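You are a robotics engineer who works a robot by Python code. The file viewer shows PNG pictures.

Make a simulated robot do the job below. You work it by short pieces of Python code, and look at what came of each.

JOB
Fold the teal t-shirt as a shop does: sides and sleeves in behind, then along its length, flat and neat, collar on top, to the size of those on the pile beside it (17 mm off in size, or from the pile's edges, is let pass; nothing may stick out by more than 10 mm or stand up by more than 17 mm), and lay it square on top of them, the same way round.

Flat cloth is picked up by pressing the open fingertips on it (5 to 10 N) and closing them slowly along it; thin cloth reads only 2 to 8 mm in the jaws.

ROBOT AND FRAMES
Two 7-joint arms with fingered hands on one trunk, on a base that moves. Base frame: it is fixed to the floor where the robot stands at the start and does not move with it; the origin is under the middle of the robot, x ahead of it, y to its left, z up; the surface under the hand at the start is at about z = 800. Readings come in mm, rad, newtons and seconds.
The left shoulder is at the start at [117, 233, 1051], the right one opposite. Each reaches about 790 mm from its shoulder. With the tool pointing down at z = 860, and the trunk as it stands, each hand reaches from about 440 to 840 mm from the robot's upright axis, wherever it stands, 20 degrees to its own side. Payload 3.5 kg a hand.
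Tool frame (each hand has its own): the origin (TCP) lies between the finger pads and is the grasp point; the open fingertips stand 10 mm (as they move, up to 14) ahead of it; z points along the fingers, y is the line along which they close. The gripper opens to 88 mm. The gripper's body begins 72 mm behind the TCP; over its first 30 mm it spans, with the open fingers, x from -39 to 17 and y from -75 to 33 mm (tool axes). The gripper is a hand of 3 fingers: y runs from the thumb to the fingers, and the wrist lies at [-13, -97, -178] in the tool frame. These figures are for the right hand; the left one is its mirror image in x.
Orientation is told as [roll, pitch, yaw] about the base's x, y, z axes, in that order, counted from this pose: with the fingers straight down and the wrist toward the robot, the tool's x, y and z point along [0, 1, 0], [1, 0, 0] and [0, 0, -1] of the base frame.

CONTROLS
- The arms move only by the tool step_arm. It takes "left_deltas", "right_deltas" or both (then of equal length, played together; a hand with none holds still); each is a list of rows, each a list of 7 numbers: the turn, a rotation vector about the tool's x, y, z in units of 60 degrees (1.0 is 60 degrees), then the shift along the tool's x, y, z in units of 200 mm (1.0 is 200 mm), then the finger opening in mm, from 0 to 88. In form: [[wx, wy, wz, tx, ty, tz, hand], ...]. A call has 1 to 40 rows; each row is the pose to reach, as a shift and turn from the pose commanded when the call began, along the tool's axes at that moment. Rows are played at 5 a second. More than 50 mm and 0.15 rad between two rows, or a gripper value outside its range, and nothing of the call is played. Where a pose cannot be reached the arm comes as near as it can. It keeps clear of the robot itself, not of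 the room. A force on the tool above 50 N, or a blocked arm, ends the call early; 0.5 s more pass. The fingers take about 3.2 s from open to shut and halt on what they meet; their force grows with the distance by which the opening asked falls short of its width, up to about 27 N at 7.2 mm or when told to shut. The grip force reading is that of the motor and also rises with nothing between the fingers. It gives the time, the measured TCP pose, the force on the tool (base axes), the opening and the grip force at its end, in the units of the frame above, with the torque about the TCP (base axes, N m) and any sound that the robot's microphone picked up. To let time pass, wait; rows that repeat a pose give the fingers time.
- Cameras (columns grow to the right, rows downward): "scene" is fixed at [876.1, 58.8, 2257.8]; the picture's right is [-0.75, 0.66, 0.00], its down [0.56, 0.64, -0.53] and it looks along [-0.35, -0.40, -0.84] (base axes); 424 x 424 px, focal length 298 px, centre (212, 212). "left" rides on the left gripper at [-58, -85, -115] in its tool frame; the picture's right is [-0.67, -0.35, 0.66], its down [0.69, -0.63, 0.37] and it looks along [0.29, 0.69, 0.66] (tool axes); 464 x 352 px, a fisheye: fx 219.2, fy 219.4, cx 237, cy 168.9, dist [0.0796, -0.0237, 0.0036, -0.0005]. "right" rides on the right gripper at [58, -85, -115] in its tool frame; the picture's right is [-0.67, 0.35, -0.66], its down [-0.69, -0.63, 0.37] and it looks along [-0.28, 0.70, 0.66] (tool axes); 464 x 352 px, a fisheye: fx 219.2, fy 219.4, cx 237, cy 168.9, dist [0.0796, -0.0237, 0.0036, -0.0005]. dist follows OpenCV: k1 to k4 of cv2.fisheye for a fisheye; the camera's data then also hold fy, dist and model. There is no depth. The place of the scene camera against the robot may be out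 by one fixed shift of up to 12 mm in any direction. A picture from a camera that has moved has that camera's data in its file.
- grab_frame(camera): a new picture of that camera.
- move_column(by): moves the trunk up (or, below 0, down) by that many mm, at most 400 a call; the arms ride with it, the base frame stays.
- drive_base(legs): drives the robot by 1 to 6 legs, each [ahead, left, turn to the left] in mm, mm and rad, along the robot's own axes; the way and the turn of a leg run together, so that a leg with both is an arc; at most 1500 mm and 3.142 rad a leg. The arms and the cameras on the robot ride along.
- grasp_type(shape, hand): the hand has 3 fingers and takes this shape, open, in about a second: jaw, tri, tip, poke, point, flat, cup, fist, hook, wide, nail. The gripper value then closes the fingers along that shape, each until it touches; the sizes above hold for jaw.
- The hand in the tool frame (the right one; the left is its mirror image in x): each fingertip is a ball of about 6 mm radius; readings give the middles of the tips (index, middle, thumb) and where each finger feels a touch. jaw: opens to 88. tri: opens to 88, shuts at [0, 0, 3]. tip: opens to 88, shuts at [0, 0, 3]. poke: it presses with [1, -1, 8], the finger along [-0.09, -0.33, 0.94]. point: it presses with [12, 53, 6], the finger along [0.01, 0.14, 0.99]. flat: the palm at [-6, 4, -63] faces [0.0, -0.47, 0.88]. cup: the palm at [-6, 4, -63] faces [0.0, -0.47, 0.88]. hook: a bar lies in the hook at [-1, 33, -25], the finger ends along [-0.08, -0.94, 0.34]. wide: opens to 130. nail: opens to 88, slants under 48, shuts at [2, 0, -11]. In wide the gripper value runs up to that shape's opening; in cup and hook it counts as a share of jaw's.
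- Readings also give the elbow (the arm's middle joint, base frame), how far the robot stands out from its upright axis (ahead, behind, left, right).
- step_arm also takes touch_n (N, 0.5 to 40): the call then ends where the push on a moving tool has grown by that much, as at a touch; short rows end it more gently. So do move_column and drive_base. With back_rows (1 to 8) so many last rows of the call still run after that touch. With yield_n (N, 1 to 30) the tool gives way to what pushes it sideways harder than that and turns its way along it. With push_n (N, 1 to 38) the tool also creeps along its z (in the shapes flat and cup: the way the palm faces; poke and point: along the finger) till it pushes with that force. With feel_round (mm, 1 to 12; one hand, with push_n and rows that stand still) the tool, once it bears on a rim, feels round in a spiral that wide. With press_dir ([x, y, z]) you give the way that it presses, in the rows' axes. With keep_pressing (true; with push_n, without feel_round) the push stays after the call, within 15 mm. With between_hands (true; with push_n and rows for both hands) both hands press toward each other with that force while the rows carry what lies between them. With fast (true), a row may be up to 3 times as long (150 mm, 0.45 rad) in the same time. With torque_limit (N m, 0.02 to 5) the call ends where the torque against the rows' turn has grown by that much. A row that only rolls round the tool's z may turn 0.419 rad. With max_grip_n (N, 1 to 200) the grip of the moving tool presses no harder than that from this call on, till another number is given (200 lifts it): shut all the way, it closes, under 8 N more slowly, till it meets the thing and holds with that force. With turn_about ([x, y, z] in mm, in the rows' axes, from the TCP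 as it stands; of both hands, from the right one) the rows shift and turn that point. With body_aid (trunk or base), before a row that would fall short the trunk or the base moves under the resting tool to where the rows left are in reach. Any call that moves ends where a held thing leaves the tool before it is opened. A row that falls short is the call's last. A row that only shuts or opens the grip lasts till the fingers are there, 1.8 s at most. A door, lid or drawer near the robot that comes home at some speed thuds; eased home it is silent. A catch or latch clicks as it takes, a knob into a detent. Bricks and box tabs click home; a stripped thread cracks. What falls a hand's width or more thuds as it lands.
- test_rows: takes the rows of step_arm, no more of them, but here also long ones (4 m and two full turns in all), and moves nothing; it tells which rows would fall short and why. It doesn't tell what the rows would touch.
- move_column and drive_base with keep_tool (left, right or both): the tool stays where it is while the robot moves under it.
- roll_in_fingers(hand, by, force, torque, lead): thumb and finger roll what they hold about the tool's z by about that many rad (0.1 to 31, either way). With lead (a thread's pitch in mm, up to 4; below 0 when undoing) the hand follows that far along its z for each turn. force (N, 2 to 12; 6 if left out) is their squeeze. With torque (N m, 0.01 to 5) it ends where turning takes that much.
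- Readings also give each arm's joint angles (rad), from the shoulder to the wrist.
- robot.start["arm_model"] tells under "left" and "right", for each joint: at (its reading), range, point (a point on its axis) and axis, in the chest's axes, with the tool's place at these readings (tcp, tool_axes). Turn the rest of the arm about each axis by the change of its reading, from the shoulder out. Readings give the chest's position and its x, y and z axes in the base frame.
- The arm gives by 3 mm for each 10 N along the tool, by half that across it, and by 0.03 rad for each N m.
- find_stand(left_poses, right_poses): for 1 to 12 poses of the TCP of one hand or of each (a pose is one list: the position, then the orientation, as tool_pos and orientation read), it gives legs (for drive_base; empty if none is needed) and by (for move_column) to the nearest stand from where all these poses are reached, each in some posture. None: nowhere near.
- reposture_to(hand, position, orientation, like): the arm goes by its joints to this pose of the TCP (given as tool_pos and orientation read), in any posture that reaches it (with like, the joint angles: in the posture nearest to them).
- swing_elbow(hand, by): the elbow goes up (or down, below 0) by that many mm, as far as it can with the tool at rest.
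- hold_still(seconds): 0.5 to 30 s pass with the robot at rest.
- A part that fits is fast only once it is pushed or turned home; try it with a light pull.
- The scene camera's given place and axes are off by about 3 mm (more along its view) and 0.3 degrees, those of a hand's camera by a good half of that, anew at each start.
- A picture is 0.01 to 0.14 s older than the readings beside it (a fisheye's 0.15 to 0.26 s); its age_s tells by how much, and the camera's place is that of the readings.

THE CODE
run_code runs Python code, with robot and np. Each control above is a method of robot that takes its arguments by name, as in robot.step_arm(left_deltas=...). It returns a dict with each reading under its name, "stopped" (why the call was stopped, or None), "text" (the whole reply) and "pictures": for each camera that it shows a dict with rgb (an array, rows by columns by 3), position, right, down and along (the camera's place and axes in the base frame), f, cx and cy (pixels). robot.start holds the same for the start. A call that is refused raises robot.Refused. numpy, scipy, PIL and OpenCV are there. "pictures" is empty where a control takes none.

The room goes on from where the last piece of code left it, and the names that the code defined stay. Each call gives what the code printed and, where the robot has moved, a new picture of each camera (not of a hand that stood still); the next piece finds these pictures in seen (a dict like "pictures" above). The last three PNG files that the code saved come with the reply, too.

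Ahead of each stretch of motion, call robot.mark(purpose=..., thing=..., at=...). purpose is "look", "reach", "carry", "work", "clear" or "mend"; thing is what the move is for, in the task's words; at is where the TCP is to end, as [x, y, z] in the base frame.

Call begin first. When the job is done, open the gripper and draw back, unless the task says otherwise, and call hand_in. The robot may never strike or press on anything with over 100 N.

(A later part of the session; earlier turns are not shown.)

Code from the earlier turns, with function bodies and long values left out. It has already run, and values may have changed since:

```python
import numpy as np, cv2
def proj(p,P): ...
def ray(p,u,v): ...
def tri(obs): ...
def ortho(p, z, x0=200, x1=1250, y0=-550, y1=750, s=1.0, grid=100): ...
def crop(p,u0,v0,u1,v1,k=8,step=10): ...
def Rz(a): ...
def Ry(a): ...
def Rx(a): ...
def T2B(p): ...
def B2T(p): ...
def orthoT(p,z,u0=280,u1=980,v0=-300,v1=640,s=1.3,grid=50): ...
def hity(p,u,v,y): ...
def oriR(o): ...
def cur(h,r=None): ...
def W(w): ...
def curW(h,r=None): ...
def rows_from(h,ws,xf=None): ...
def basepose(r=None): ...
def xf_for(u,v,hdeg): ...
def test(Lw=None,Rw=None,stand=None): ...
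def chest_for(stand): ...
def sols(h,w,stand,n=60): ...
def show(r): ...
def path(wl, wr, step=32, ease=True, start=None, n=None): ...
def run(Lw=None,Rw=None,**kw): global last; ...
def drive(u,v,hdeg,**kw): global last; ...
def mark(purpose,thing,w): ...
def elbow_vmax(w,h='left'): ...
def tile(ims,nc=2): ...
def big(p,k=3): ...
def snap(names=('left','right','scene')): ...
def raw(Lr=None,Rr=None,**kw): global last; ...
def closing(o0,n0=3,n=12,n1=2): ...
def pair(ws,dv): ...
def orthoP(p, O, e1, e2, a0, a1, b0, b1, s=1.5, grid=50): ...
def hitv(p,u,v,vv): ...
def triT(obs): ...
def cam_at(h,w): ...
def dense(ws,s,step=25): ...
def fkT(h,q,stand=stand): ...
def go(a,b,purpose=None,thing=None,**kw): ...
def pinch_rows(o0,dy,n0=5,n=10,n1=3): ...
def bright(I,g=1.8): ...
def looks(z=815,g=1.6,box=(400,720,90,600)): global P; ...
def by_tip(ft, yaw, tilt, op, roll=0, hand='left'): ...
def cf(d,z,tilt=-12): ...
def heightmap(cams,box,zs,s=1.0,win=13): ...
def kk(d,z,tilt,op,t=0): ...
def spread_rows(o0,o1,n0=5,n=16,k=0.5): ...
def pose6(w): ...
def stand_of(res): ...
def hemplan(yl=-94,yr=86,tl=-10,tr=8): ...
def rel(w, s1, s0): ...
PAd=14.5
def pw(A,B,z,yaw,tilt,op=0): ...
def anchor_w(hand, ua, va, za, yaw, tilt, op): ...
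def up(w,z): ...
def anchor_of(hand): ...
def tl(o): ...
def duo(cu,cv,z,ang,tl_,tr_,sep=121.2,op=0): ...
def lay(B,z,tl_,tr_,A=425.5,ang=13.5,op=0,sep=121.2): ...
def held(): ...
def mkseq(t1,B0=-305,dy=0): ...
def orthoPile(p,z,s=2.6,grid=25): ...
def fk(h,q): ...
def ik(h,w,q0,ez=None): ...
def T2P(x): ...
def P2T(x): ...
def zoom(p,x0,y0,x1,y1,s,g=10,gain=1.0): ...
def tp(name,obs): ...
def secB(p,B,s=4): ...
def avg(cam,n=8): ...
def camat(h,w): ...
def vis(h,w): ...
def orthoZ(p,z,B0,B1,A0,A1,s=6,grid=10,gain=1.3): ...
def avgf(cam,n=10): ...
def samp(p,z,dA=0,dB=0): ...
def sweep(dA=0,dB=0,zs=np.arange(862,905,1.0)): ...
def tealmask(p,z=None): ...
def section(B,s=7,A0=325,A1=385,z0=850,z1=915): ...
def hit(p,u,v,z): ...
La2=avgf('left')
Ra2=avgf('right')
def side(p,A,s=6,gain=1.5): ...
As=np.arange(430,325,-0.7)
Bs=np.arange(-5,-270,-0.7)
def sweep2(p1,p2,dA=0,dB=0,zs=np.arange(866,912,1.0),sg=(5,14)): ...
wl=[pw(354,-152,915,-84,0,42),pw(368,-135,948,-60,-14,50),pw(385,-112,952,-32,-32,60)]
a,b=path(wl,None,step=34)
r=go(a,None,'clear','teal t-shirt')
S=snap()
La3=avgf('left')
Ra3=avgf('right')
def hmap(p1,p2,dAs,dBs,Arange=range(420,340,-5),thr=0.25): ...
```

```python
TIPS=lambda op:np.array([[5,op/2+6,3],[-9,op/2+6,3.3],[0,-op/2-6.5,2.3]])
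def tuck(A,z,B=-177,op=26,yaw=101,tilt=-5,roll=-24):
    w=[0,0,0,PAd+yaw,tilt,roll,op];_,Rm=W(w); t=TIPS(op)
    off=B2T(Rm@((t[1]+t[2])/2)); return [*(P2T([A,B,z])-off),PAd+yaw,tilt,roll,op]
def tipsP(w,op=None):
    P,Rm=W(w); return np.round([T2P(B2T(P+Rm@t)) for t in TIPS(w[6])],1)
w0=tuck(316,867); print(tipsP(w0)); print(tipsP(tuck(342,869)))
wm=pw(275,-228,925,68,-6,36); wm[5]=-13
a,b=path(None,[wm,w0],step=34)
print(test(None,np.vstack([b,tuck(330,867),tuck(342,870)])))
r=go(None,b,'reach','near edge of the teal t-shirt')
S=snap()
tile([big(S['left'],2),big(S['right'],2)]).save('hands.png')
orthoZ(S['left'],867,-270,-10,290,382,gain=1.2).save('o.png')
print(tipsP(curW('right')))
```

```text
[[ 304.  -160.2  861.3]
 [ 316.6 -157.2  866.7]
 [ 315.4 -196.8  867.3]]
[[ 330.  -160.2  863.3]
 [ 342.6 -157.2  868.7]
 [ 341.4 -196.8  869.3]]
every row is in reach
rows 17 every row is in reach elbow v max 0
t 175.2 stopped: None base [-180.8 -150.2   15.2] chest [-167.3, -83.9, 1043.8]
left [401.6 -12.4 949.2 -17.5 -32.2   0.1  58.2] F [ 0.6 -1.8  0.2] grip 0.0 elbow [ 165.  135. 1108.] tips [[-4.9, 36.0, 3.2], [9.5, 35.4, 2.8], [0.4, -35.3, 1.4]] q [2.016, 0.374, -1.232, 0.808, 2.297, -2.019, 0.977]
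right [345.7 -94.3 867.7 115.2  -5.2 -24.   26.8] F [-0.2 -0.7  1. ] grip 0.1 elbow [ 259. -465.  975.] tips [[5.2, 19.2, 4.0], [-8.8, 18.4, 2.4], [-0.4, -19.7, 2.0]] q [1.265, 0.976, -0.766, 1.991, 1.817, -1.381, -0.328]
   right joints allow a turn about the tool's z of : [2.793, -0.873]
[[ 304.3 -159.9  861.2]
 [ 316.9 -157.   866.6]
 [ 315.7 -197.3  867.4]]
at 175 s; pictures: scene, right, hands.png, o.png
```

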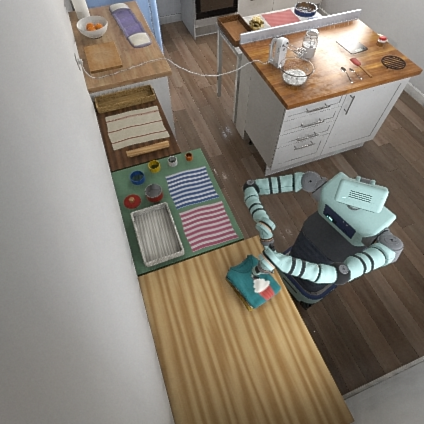

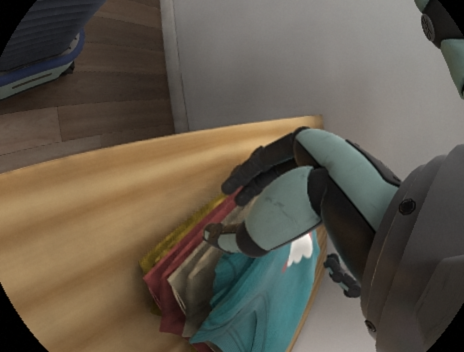

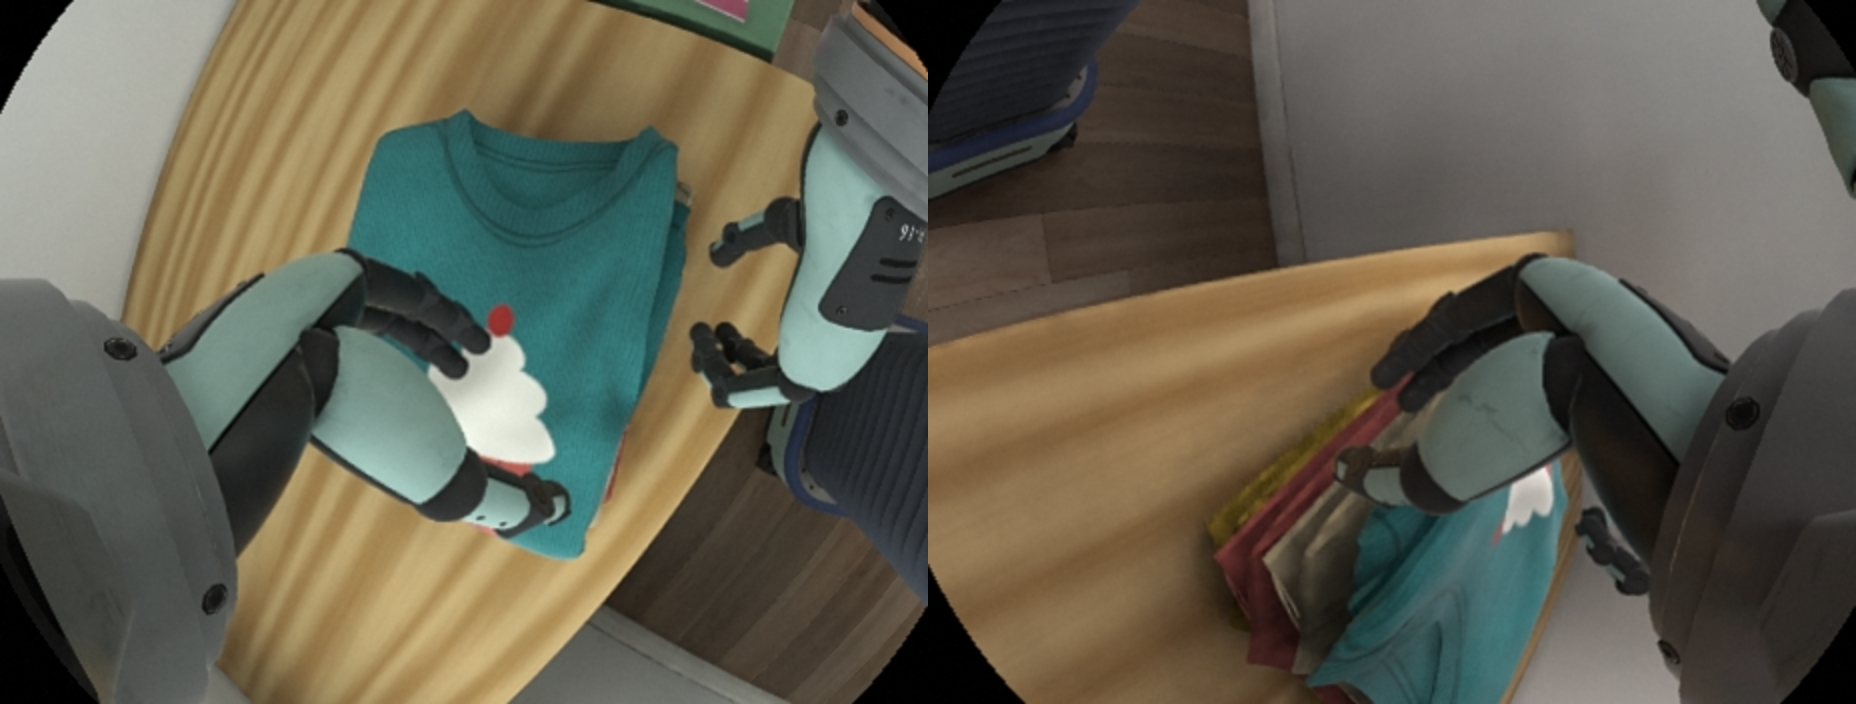

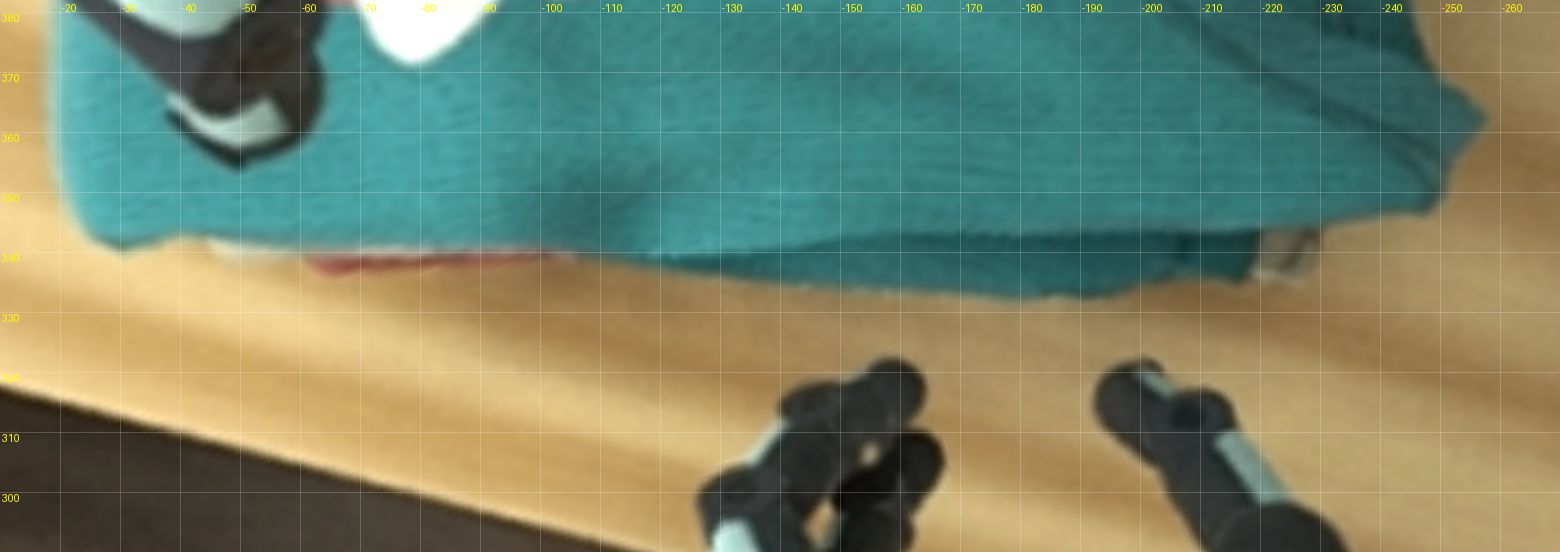

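```python
a,b=path(None,[tuck(327,868.5,B=-175),tuck(341,871,B=-175)],n=7)
r=go(None,b,'work','near edge of the teal t-shirt')
S=snap()
tile([big(S['left'],2),big(S['right'],2)]).save('hands.png')
orthoZ(S['left'],875,-270,-10,290,382,gain=1.2).save('o.png')
print(tipsP(curW('right')))
```

```text
rows 7 every row is in reach elbow v max 0
t 177.0 stopped: None base [-180.8 -150.2   15.2] chest [-167.3, -83.9, 1043.8]
left [401.6 -12.4 949.1 -17.6 -32.2   0.1  58.2] F [ 0.6 -1.8  0.2] grip 0.2 elbow [ 165.  135. 1108.] tips [[-4.9, 36.0, 3.2], [9.5, 35.4, 2.8], [0.4, -35.3, 1.4]] q [2.016, 0.374, -1.232, 0.808, 2.297, -2.019, 0.977]
right [368.7 -85.7 871.6 115.8  -4.8 -23.9  25. ] F [-0.6  0.4  1.2] grip 0.1 elbow [ 264. -452.  975.] tips [[5.2, 19.2, 4.0], [-8.8, 18.4, 2.4], [-0.2, -20.2, 3.3]] q [1.297, 0.935, -0.764, 1.88, 1.857, -1.391, -0.408]
   right joints allow a turn about the tool's z of : [2.967, -0.873]
[[ 328.7 -158.3  865.3]
 [ 341.3 -155.3  870.7]
 [ 340.2 -193.9  871.1]]
at 177 s; pictures: scene, right, hands.png, o.png
```

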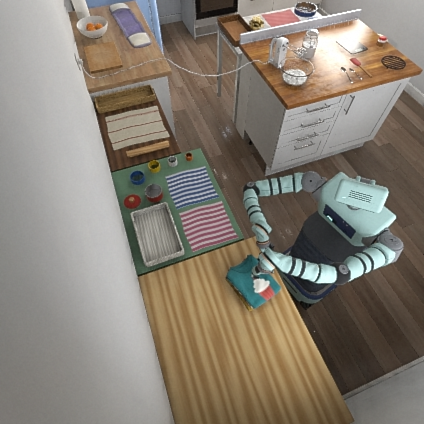

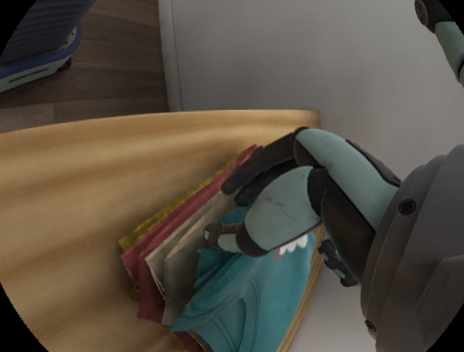

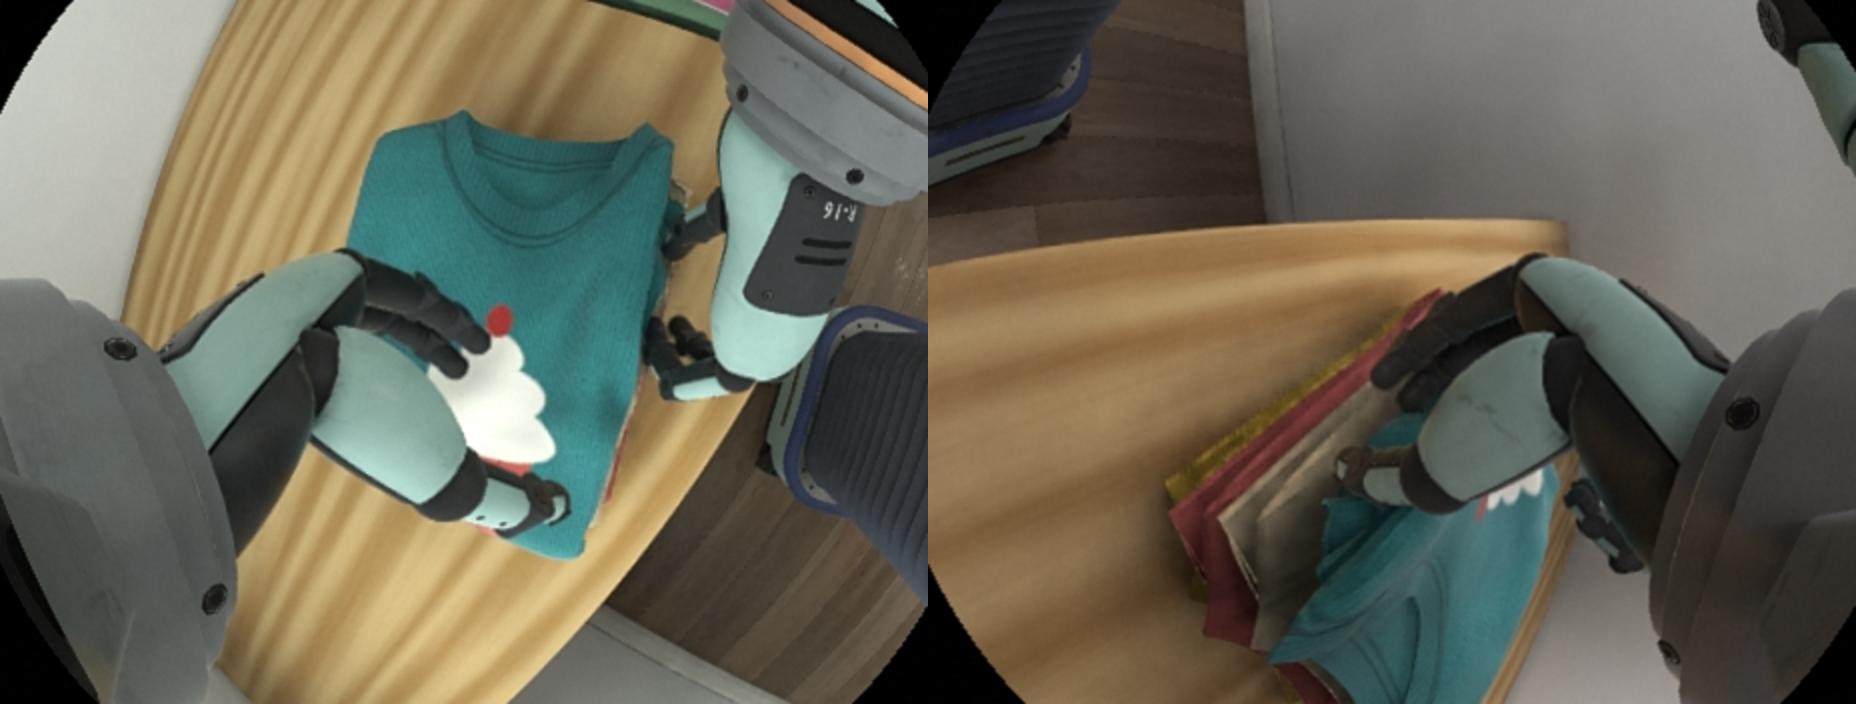

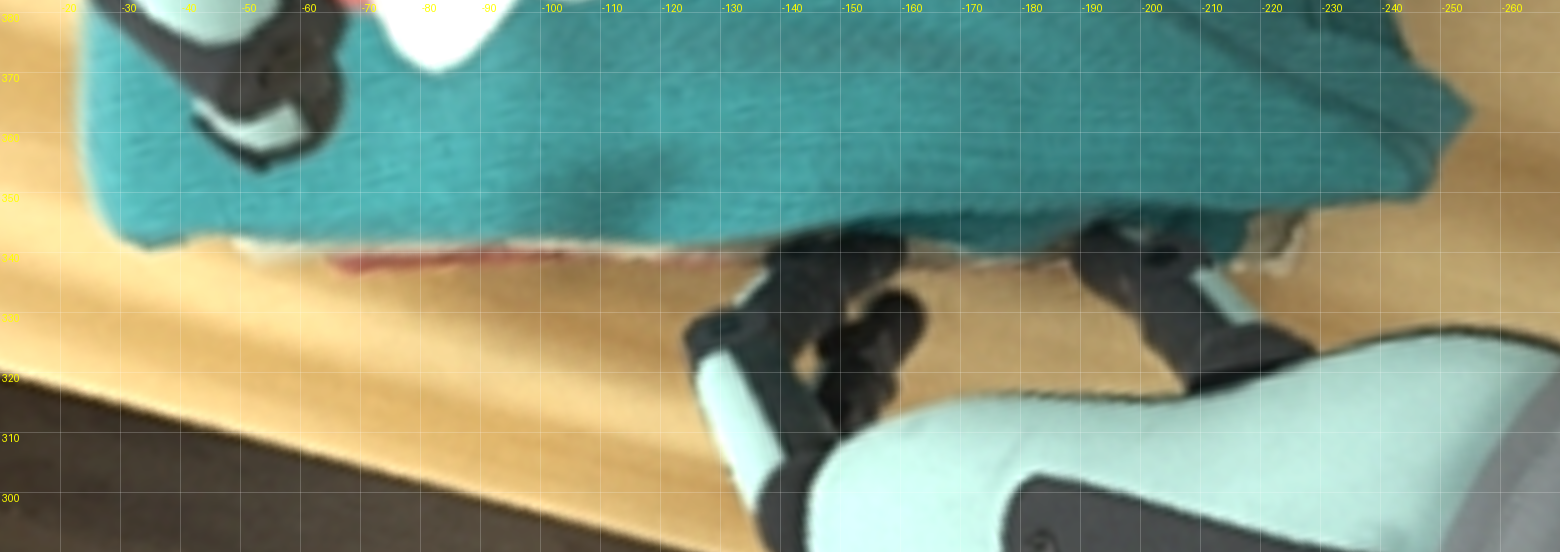

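```python
a,b=path(None,[tuck(326,869,B=-175),tuck(308,872,B=-177)],n=6)
r=go(None,b,'clear','near edge of the teal t-shirt')
S=snap(); La4=avgf('left',6); Ra4=avgf('right',6)
tile([big(La4,2),big(Ra4,2)]).save('hands.png')
tile([orthoZ(La3,880,-270,-10,322,382,gain=1.2),orthoZ(La4,880,-270,-10,322,382,gain=1.2)],1).save('o.png')
```

```text
rows 6 every row is in reach elbow v max 0
t 178.7 stopped: None base [-180.8 -150.2   15.2] chest [-167.4, -83.9, 1043.9]
left [401.6 -12.4 949.2 -17.6 -32.2   0.1  58.2] F [ 1.  -0.8  0.3] grip 0.0 elbow [ 165.  135. 1108.] tips [[-4.9, 36.0, 3.2], [9.5, 35.4, 2.8], [0.4, -35.3, 1.4]] q [2.016, 0.374, -1.232, 0.808, 2.297, -2.019, 0.977]
right [337.6 -96.  872.3 115.8  -4.8 -23.9  26.5] F [ 1.6 -0.   0.6] grip 0.0 elbow [ 257. -468.  974.] tips [[5.2, 19.2, 4.0], [-8.8, 18.4, 2.4], [-0.1, -19.9, 2.3]] q [1.255, 0.981, -0.744, 2.021, 1.829, -1.395, -0.314]
   right joints allow a turn about the tool's z of : [2.793, -0.873]
at 179 s; pictures: scene, right, hands.png, o.png
```

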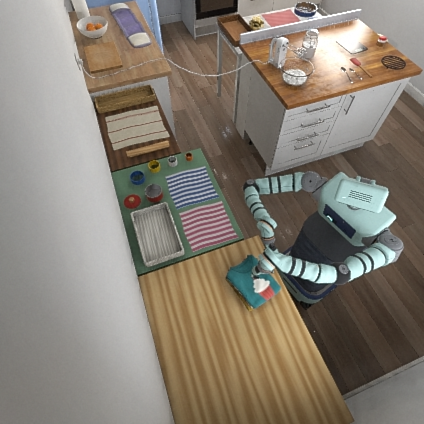

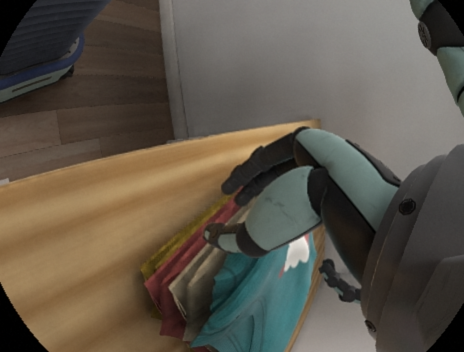

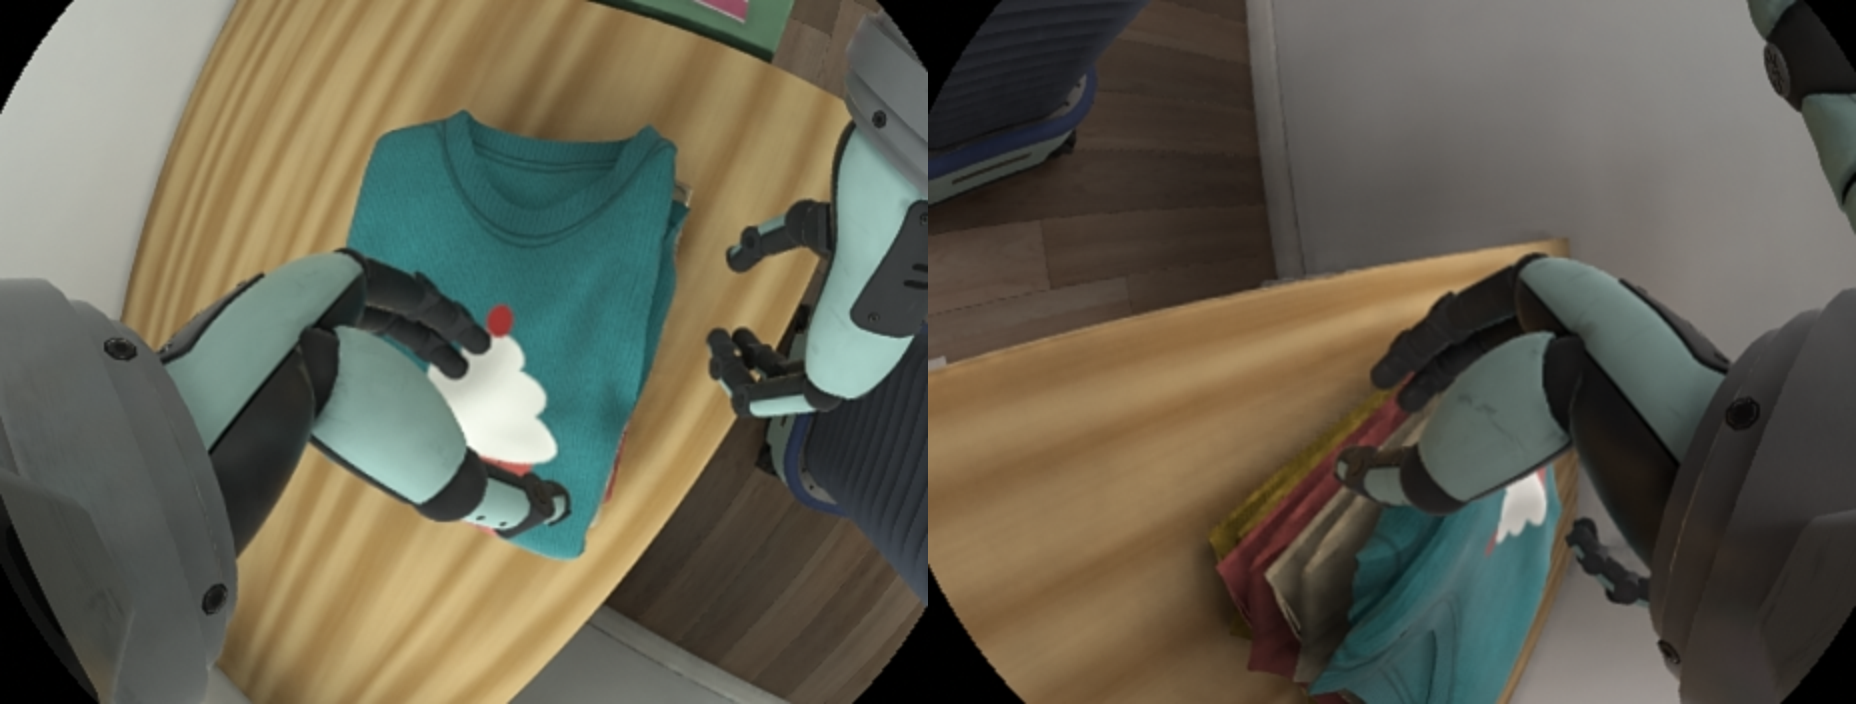

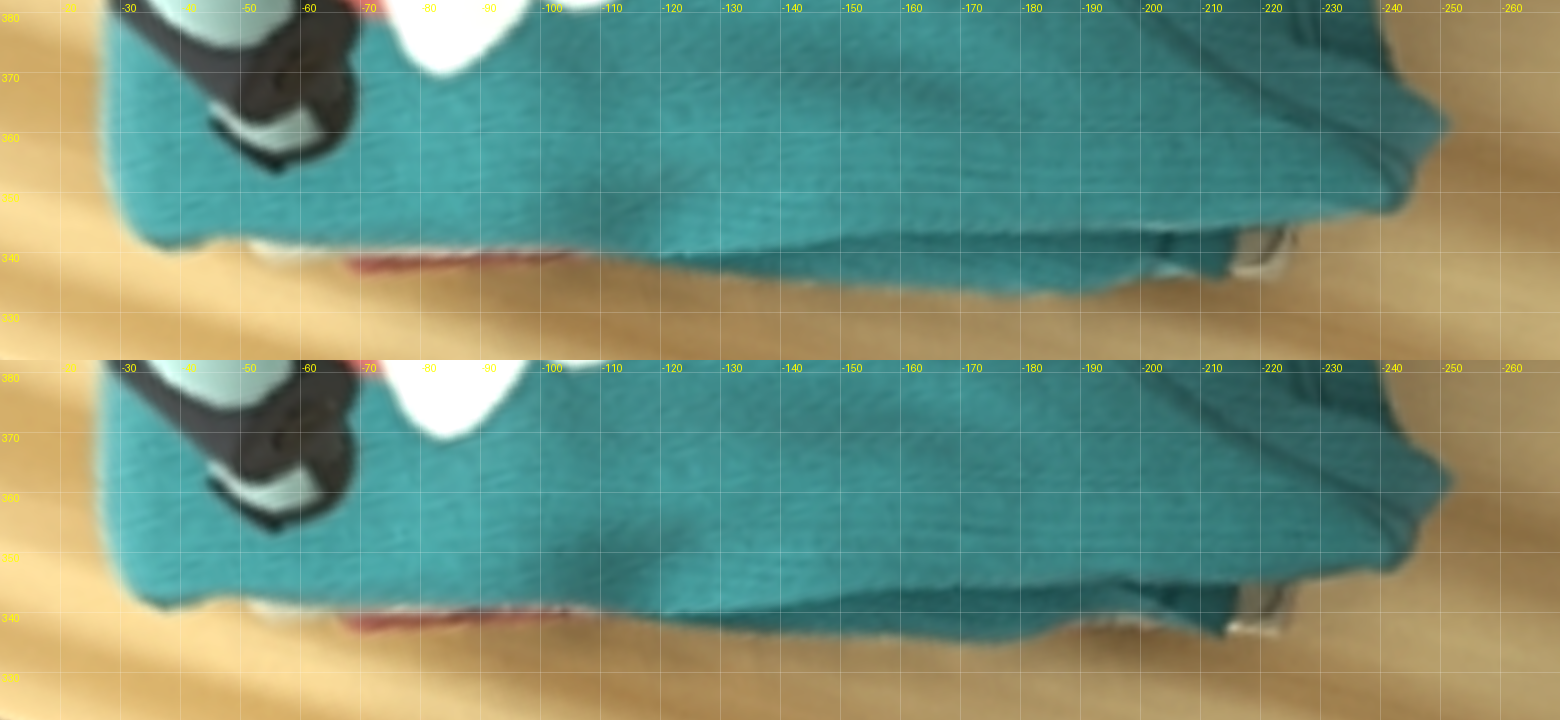

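```python
tile([zoom(La4,305,70,365,170,8,gain=1.3),zoom(Ra4,185,230,245,330,8,gain=2.0)]).save('z.png')
for uv in ((214,277.5),(211,303),(224,254)):
    tp(str(uv),[(La4,344,103.5),(Ra4,*uv)])
```

```text
(214, 277.5) [ 334.9 -214.1  873.5] [[ 0.9  2.1]
 [-0.3  3.3]]
(211, 303) [ 339.1 -221.2  875.5] [[-1.9 -6.4]
 [ 1.3 -9.5]]
(224, 254) [ 329.5 -206.5  878.6] [[ 5.4  9.7]
 [-0.6 15.5]]
at 179 s; pictures: z.png
```

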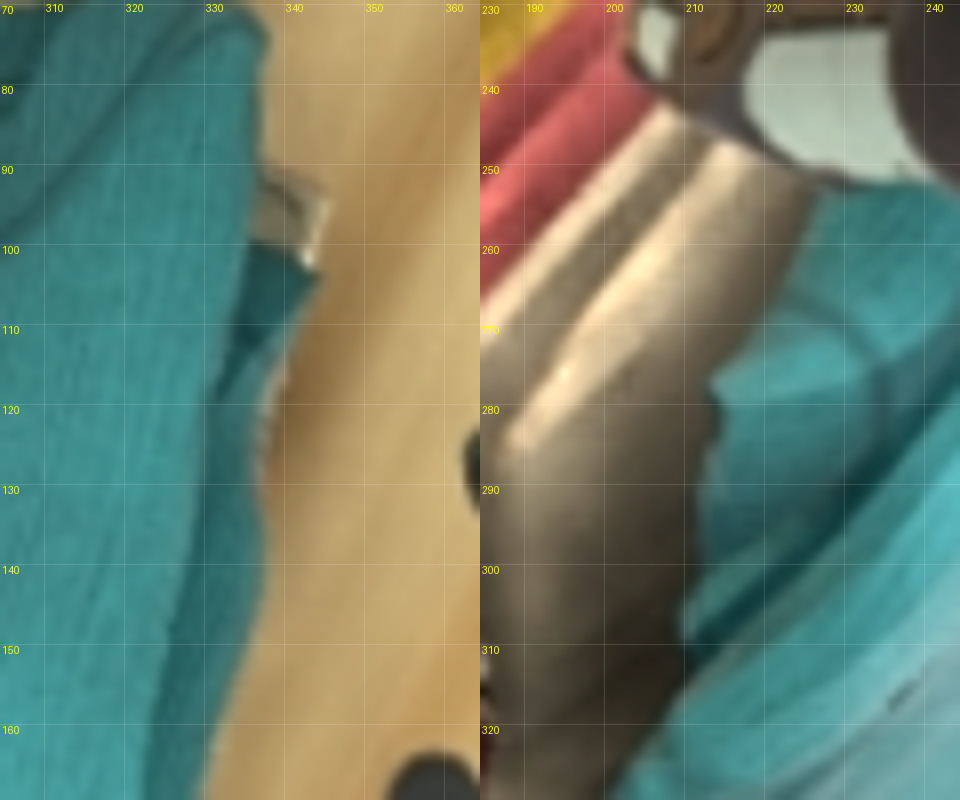

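```python
kw=dict(B=-192,roll=-29)
ws=[tuck(324,870,**kw),tuck(345,872.5,**kw)]
print(tipsP(ws[-1]))
a,b=path(None,ws,n=8)
r=go(None,np.vstack([b,b[-1:]]),'work','near edge of the teal t-shirt')
M1=snap(('left',))
a,b=path(None,[tuck(328,871,**kw),tuck(306,875,**kw)],n=6)
r=go(None,b,'clear','near edge of the teal t-shirt')
S=snap(); La5=avgf('left',6); Ra5=avgf('right',6)
tile([big(La5,2),big(Ra5,2)]).save('hands.png')
tile([orthoZ(La4,880,-270,-10,322,382,gain=1.2),orthoZ(M1['left'],880,-270,-10,322,382,gain=1.2),orthoZ(La5,880,-270,-10,322,382,gain=1.2)],1).save('o.png')
```

```text
[[ 333.4 -175.2  866.1]
 [ 345.4 -172.2  872.6]
 [ 344.6 -211.8  872.4]]
rows 9 every row is in reach elbow v max 0
t 181.2 stopped: None base [-180.8 -150.2   15.2] chest [-167.3, -84.0, 1043.9]
left [401.7 -12.5 949.1 -17.5 -32.2   0.1  58.2] F [ 1.  -0.8  0.3] grip 0.0 elbow [ 165.  135. 1108.] tips [[-4.9, 36.0, 3.2], [9.5, 35.4, 2.8], [0.4, -35.3, 1.4]] q [2.016, 0.374, -1.232, 0.808, 2.297, -2.019, 0.977]
right [ 377.1 -101.3  873.3  114.9   -5.3  -29.    26.5] F [ 0.5 -1.3 -0.5] grip 0.0 elbow [ 255. -470.  968.] tips [[5.1, 18.1, 4.5], [-8.8, 18.4, 2.4], [-0.1, -19.9, 2.3]] q [1.227, 0.979, -0.709, 1.941, 1.78, -1.353, -0.452]
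   right_touch : [[0.9, 19.8, 9.3], None, None]
   right joints allow a turn about the tool's z of : [2.793, -1.047]
rows 6 every row is in reach elbow v max 0
t 182.8 stopped: None base [-180.8 -150.2   15.2] chest [-167.4, -84.0, 1043.9]
left [401.6 -12.4 949.1 -17.6 -32.2   0.1  58.2] F [ 1.1 -0.7  0.3] grip 0.1 elbow [ 165.  135. 1108.] tips [[-4.9, 36.0, 3.2], [9.5, 35.4, 2.8], [0.4, -35.3, 1.4]] q [2.016, 0.374, -1.232, 0.806, 2.297, -2.019, 0.976]
right [ 339.3 -111.8  874.6  115.4   -4.9  -29.3   26.5] F [ 1.7  0.6 -0.7] grip 0.1 elbow [ 245. -491.  970.] tips [[5.4, 19.9, 4.0], [-8.8, 18.4, 2.4], [-0.1, -19.9, 2.3]] q [1.182, 1.042, -0.695, 2.105, 1.747, -1.33, -0.358]
   right joints allow a turn about the tool's z of : [2.793, -1.222]
at 183 s; pictures: scene, right, hands.png, o.png
```

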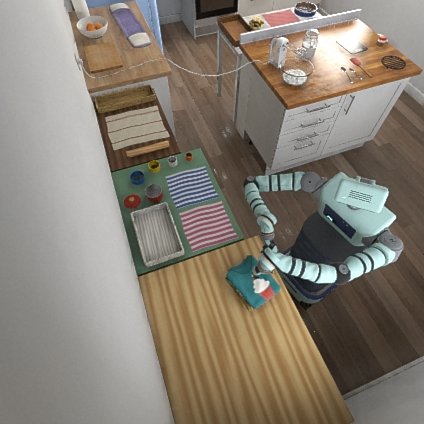

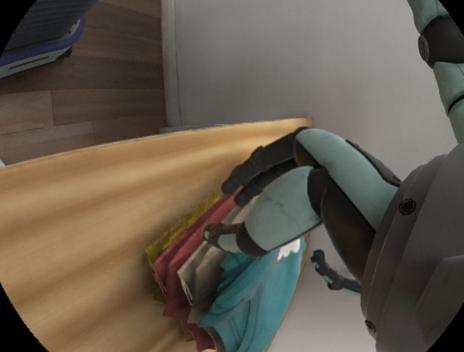

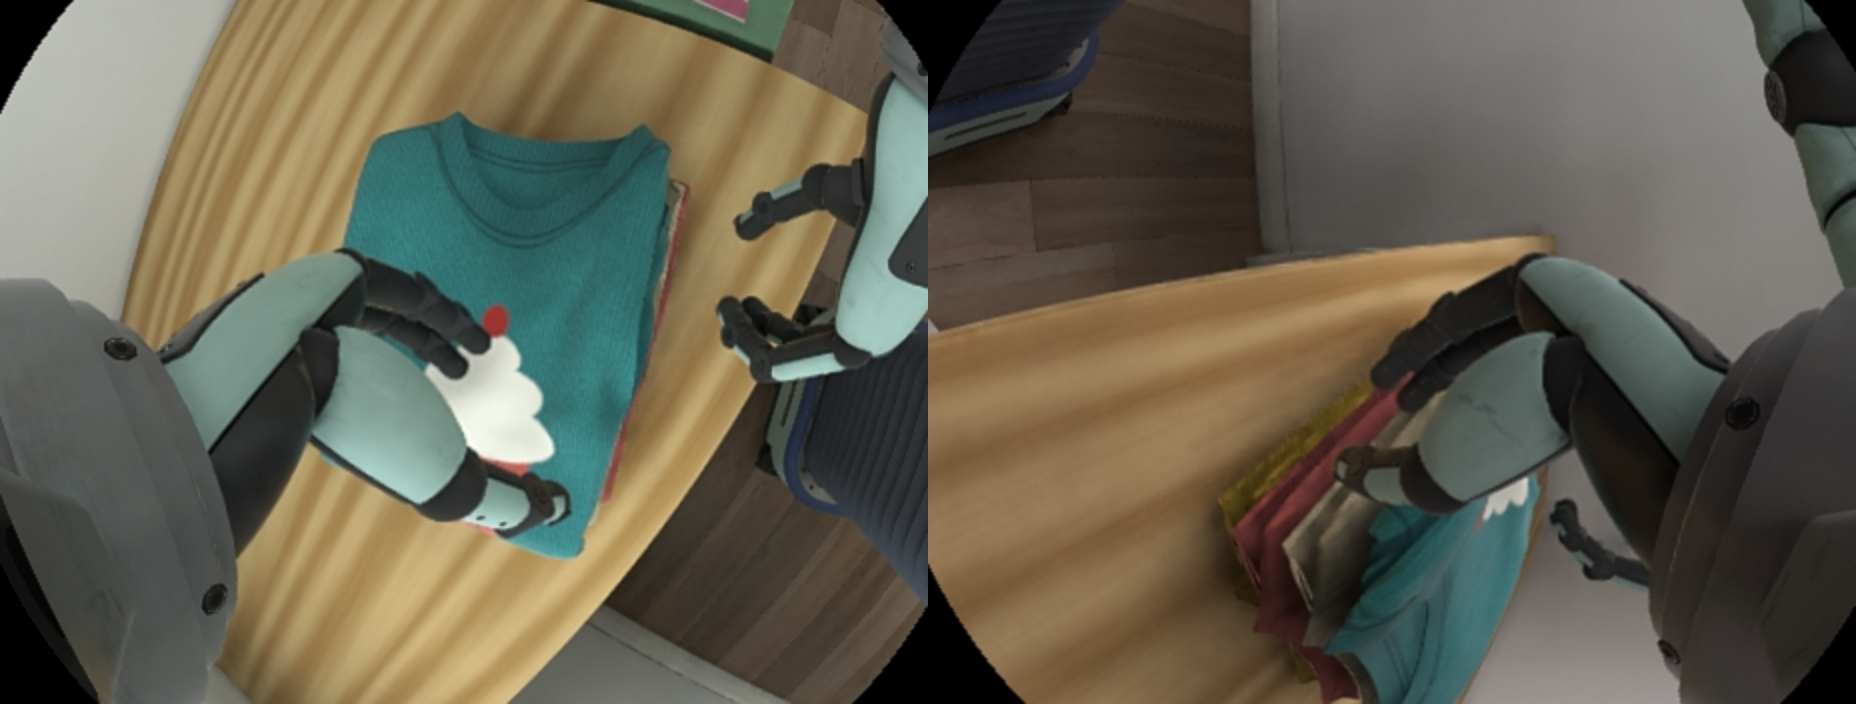

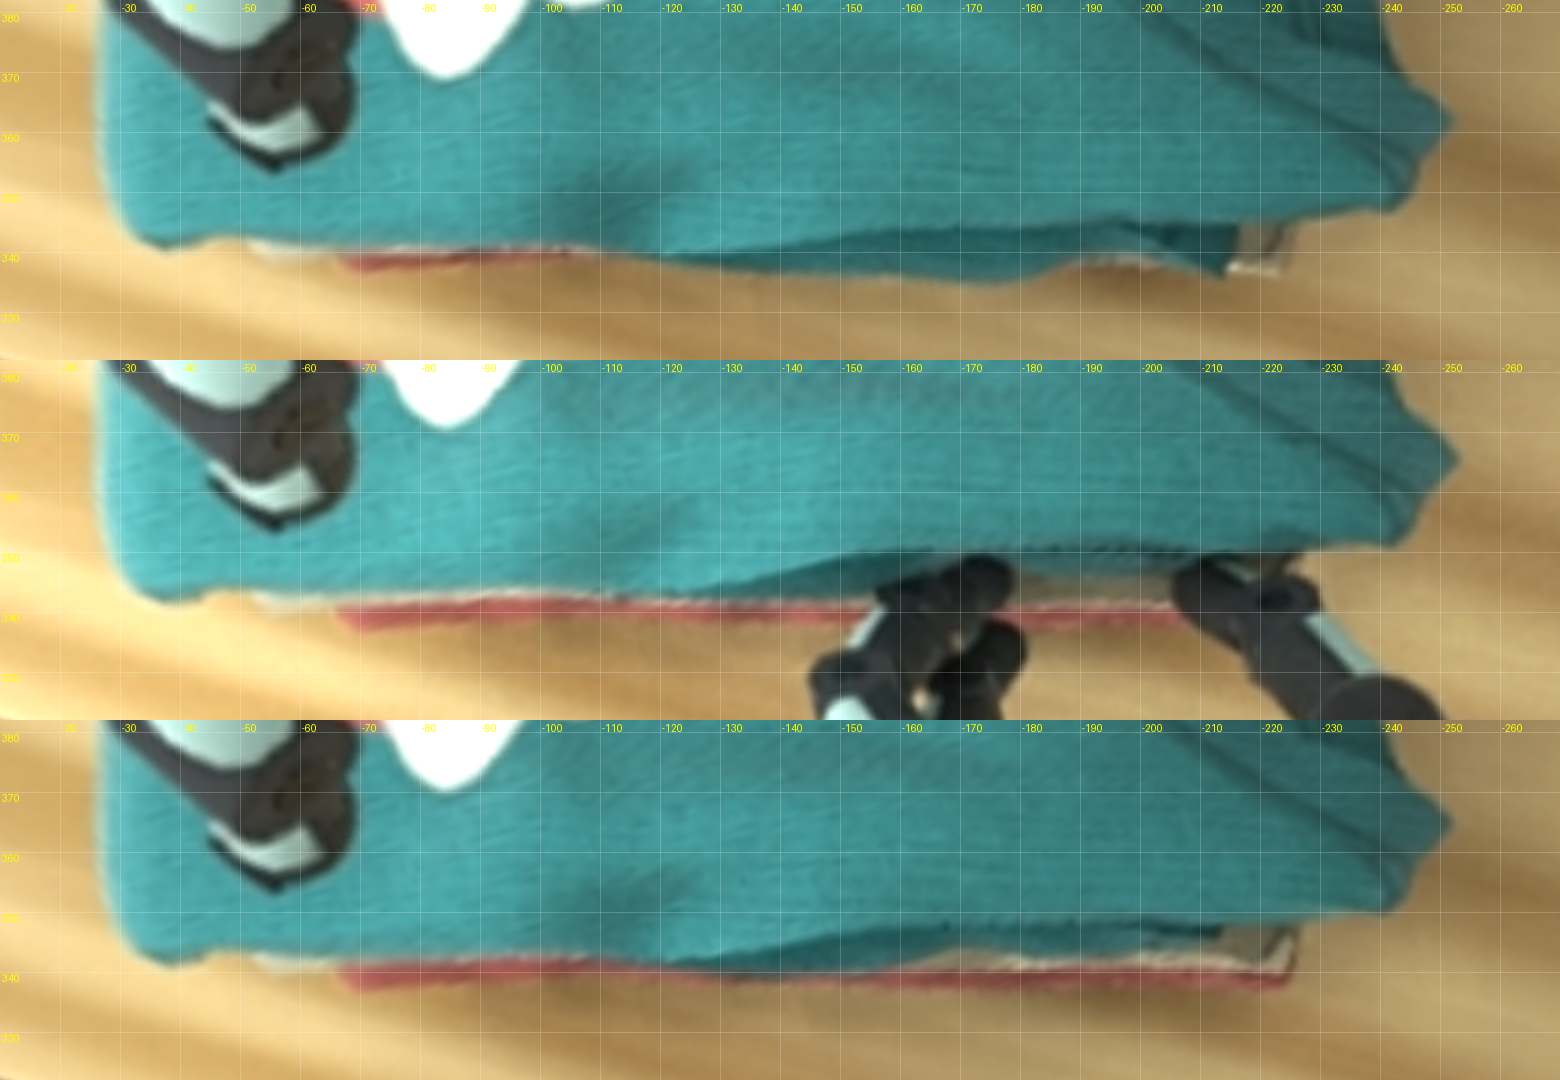

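```python
wm=pw(270,-240,925,68,-6,40); wm[5]=-13
a,b=path([pw(345,-100,968,-30,-27,62),pw(285,-75,975,-26,-20,66)],[wm,pw(246,-282,956,24,-6,60)],step=34)
r=go(a,b,'clear','teal t-shirt')
S=snap(); La6=avgf('left'); Ra6=avgf('right'); Ca6=avg('scene',8)
print(np.round(T2P(B2T(np.array(La6['position'])))))
tile([big(La6,2),big(Ra6,2)]).save('hands.png')
tile([side(Ra2,344),side(Ra6,347)],1).save('o.png')
tile([orthoPile(La6,885,grid=10),orthoPile(Ca6,880,grid=10)]).save('o2.png')
hmap(La5,La6,(-1,0,1),(-2,-1,0,1,2))
```

```text
rows 17 every row is in reach elbow v max 258
t 186.7 stopped: None base [-180.8 -150.2   15.2] chest [-167.9, -83.7, 1044.0]
left [293.8  -1.2 975.4 -11.2 -20.    0.3  64.2] F [ 2.6 -0.5 -0.9] grip 0.0 elbow [ 113.  259. 1141.] tips [[-5.2, 38.3, 2.9], [9.7, 38.5, 3.1], [-0.5, -38.9, 2.4]] q [2.009, 0.836, -1.23, 1.751, 2.192, -1.81, 1.487]
right [ 309.2 -211.1  956.9   38.7   -6.     0.1   59.2] F [0.7 0.6 0.8] grip 0.0 elbow [ 207. -550. 1103.] tips [[5.7, 36.5, 3.7], [-9.6, 36.1, 3.1], [0.2, -37.1, 1.7]] q [1.567, 1.475, -0.88, 2.304, 1.96, -1.581, 1.326]
   left joints allow a turn about the tool's z of : [1.396, -1.396]
   right joints allow a turn about the tool's z of : [1.92, -1.396]
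[ 222. -109. 1112.]
(np.float32(0.26997593), 0, 0)
     -30  -45  -60  -75  -90 -105 -120 -135 -150 -165 -180 -195 -210 -225 -240
420    .    .    .    .    .    .    .    .  881  881  879  901  872  871  900
415    .    .    .    .    .    .    .  900  882  882  880  906  873  871  902
410  888    .    .    .    .    .    .  883  884  882  881    .  871  871  904
405  869    .    .    .    .    .  883  884  884  883  882    .    .  872  906
400    .    .    .    .    .    .  885  885  884  883  883    .    .  874  869
395    .    .    .    .    .    .  885  886  886  884  884  885    .  875  872
390    .    .    .    .    .    .  885  886  886  886  886  886    .  877  911
385    .    .  895    .    .  885  885  886  887  888  888  888  902    .  911
380    .    .  898  898    .  886    .    .    .  888  889  889  889  866    .
375    .    .    .    .    .    .    .    .    .    .  887  891  890    .    .
370    .    .    .    .    .    .    .    .    .    .    .    .  890  889    .
365    .    .    .    .    .    .  895  895  896  897  896  895    .  889  905
360    .    .    .    .    .    .  895  895  897  897  897  896    .  890    .
355    .    .    .    .    .    .  894  894  897  897  896  896    .    .  904
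350    .    .    .    .    .    .  891  892  893  892  891  888  885    .  905
345    .  876  875    .  868  866  886  891  893  892  867  887  885    .    .
at 187 s; pictures: scene, right, left, hands.png, o.png, o2.png
```

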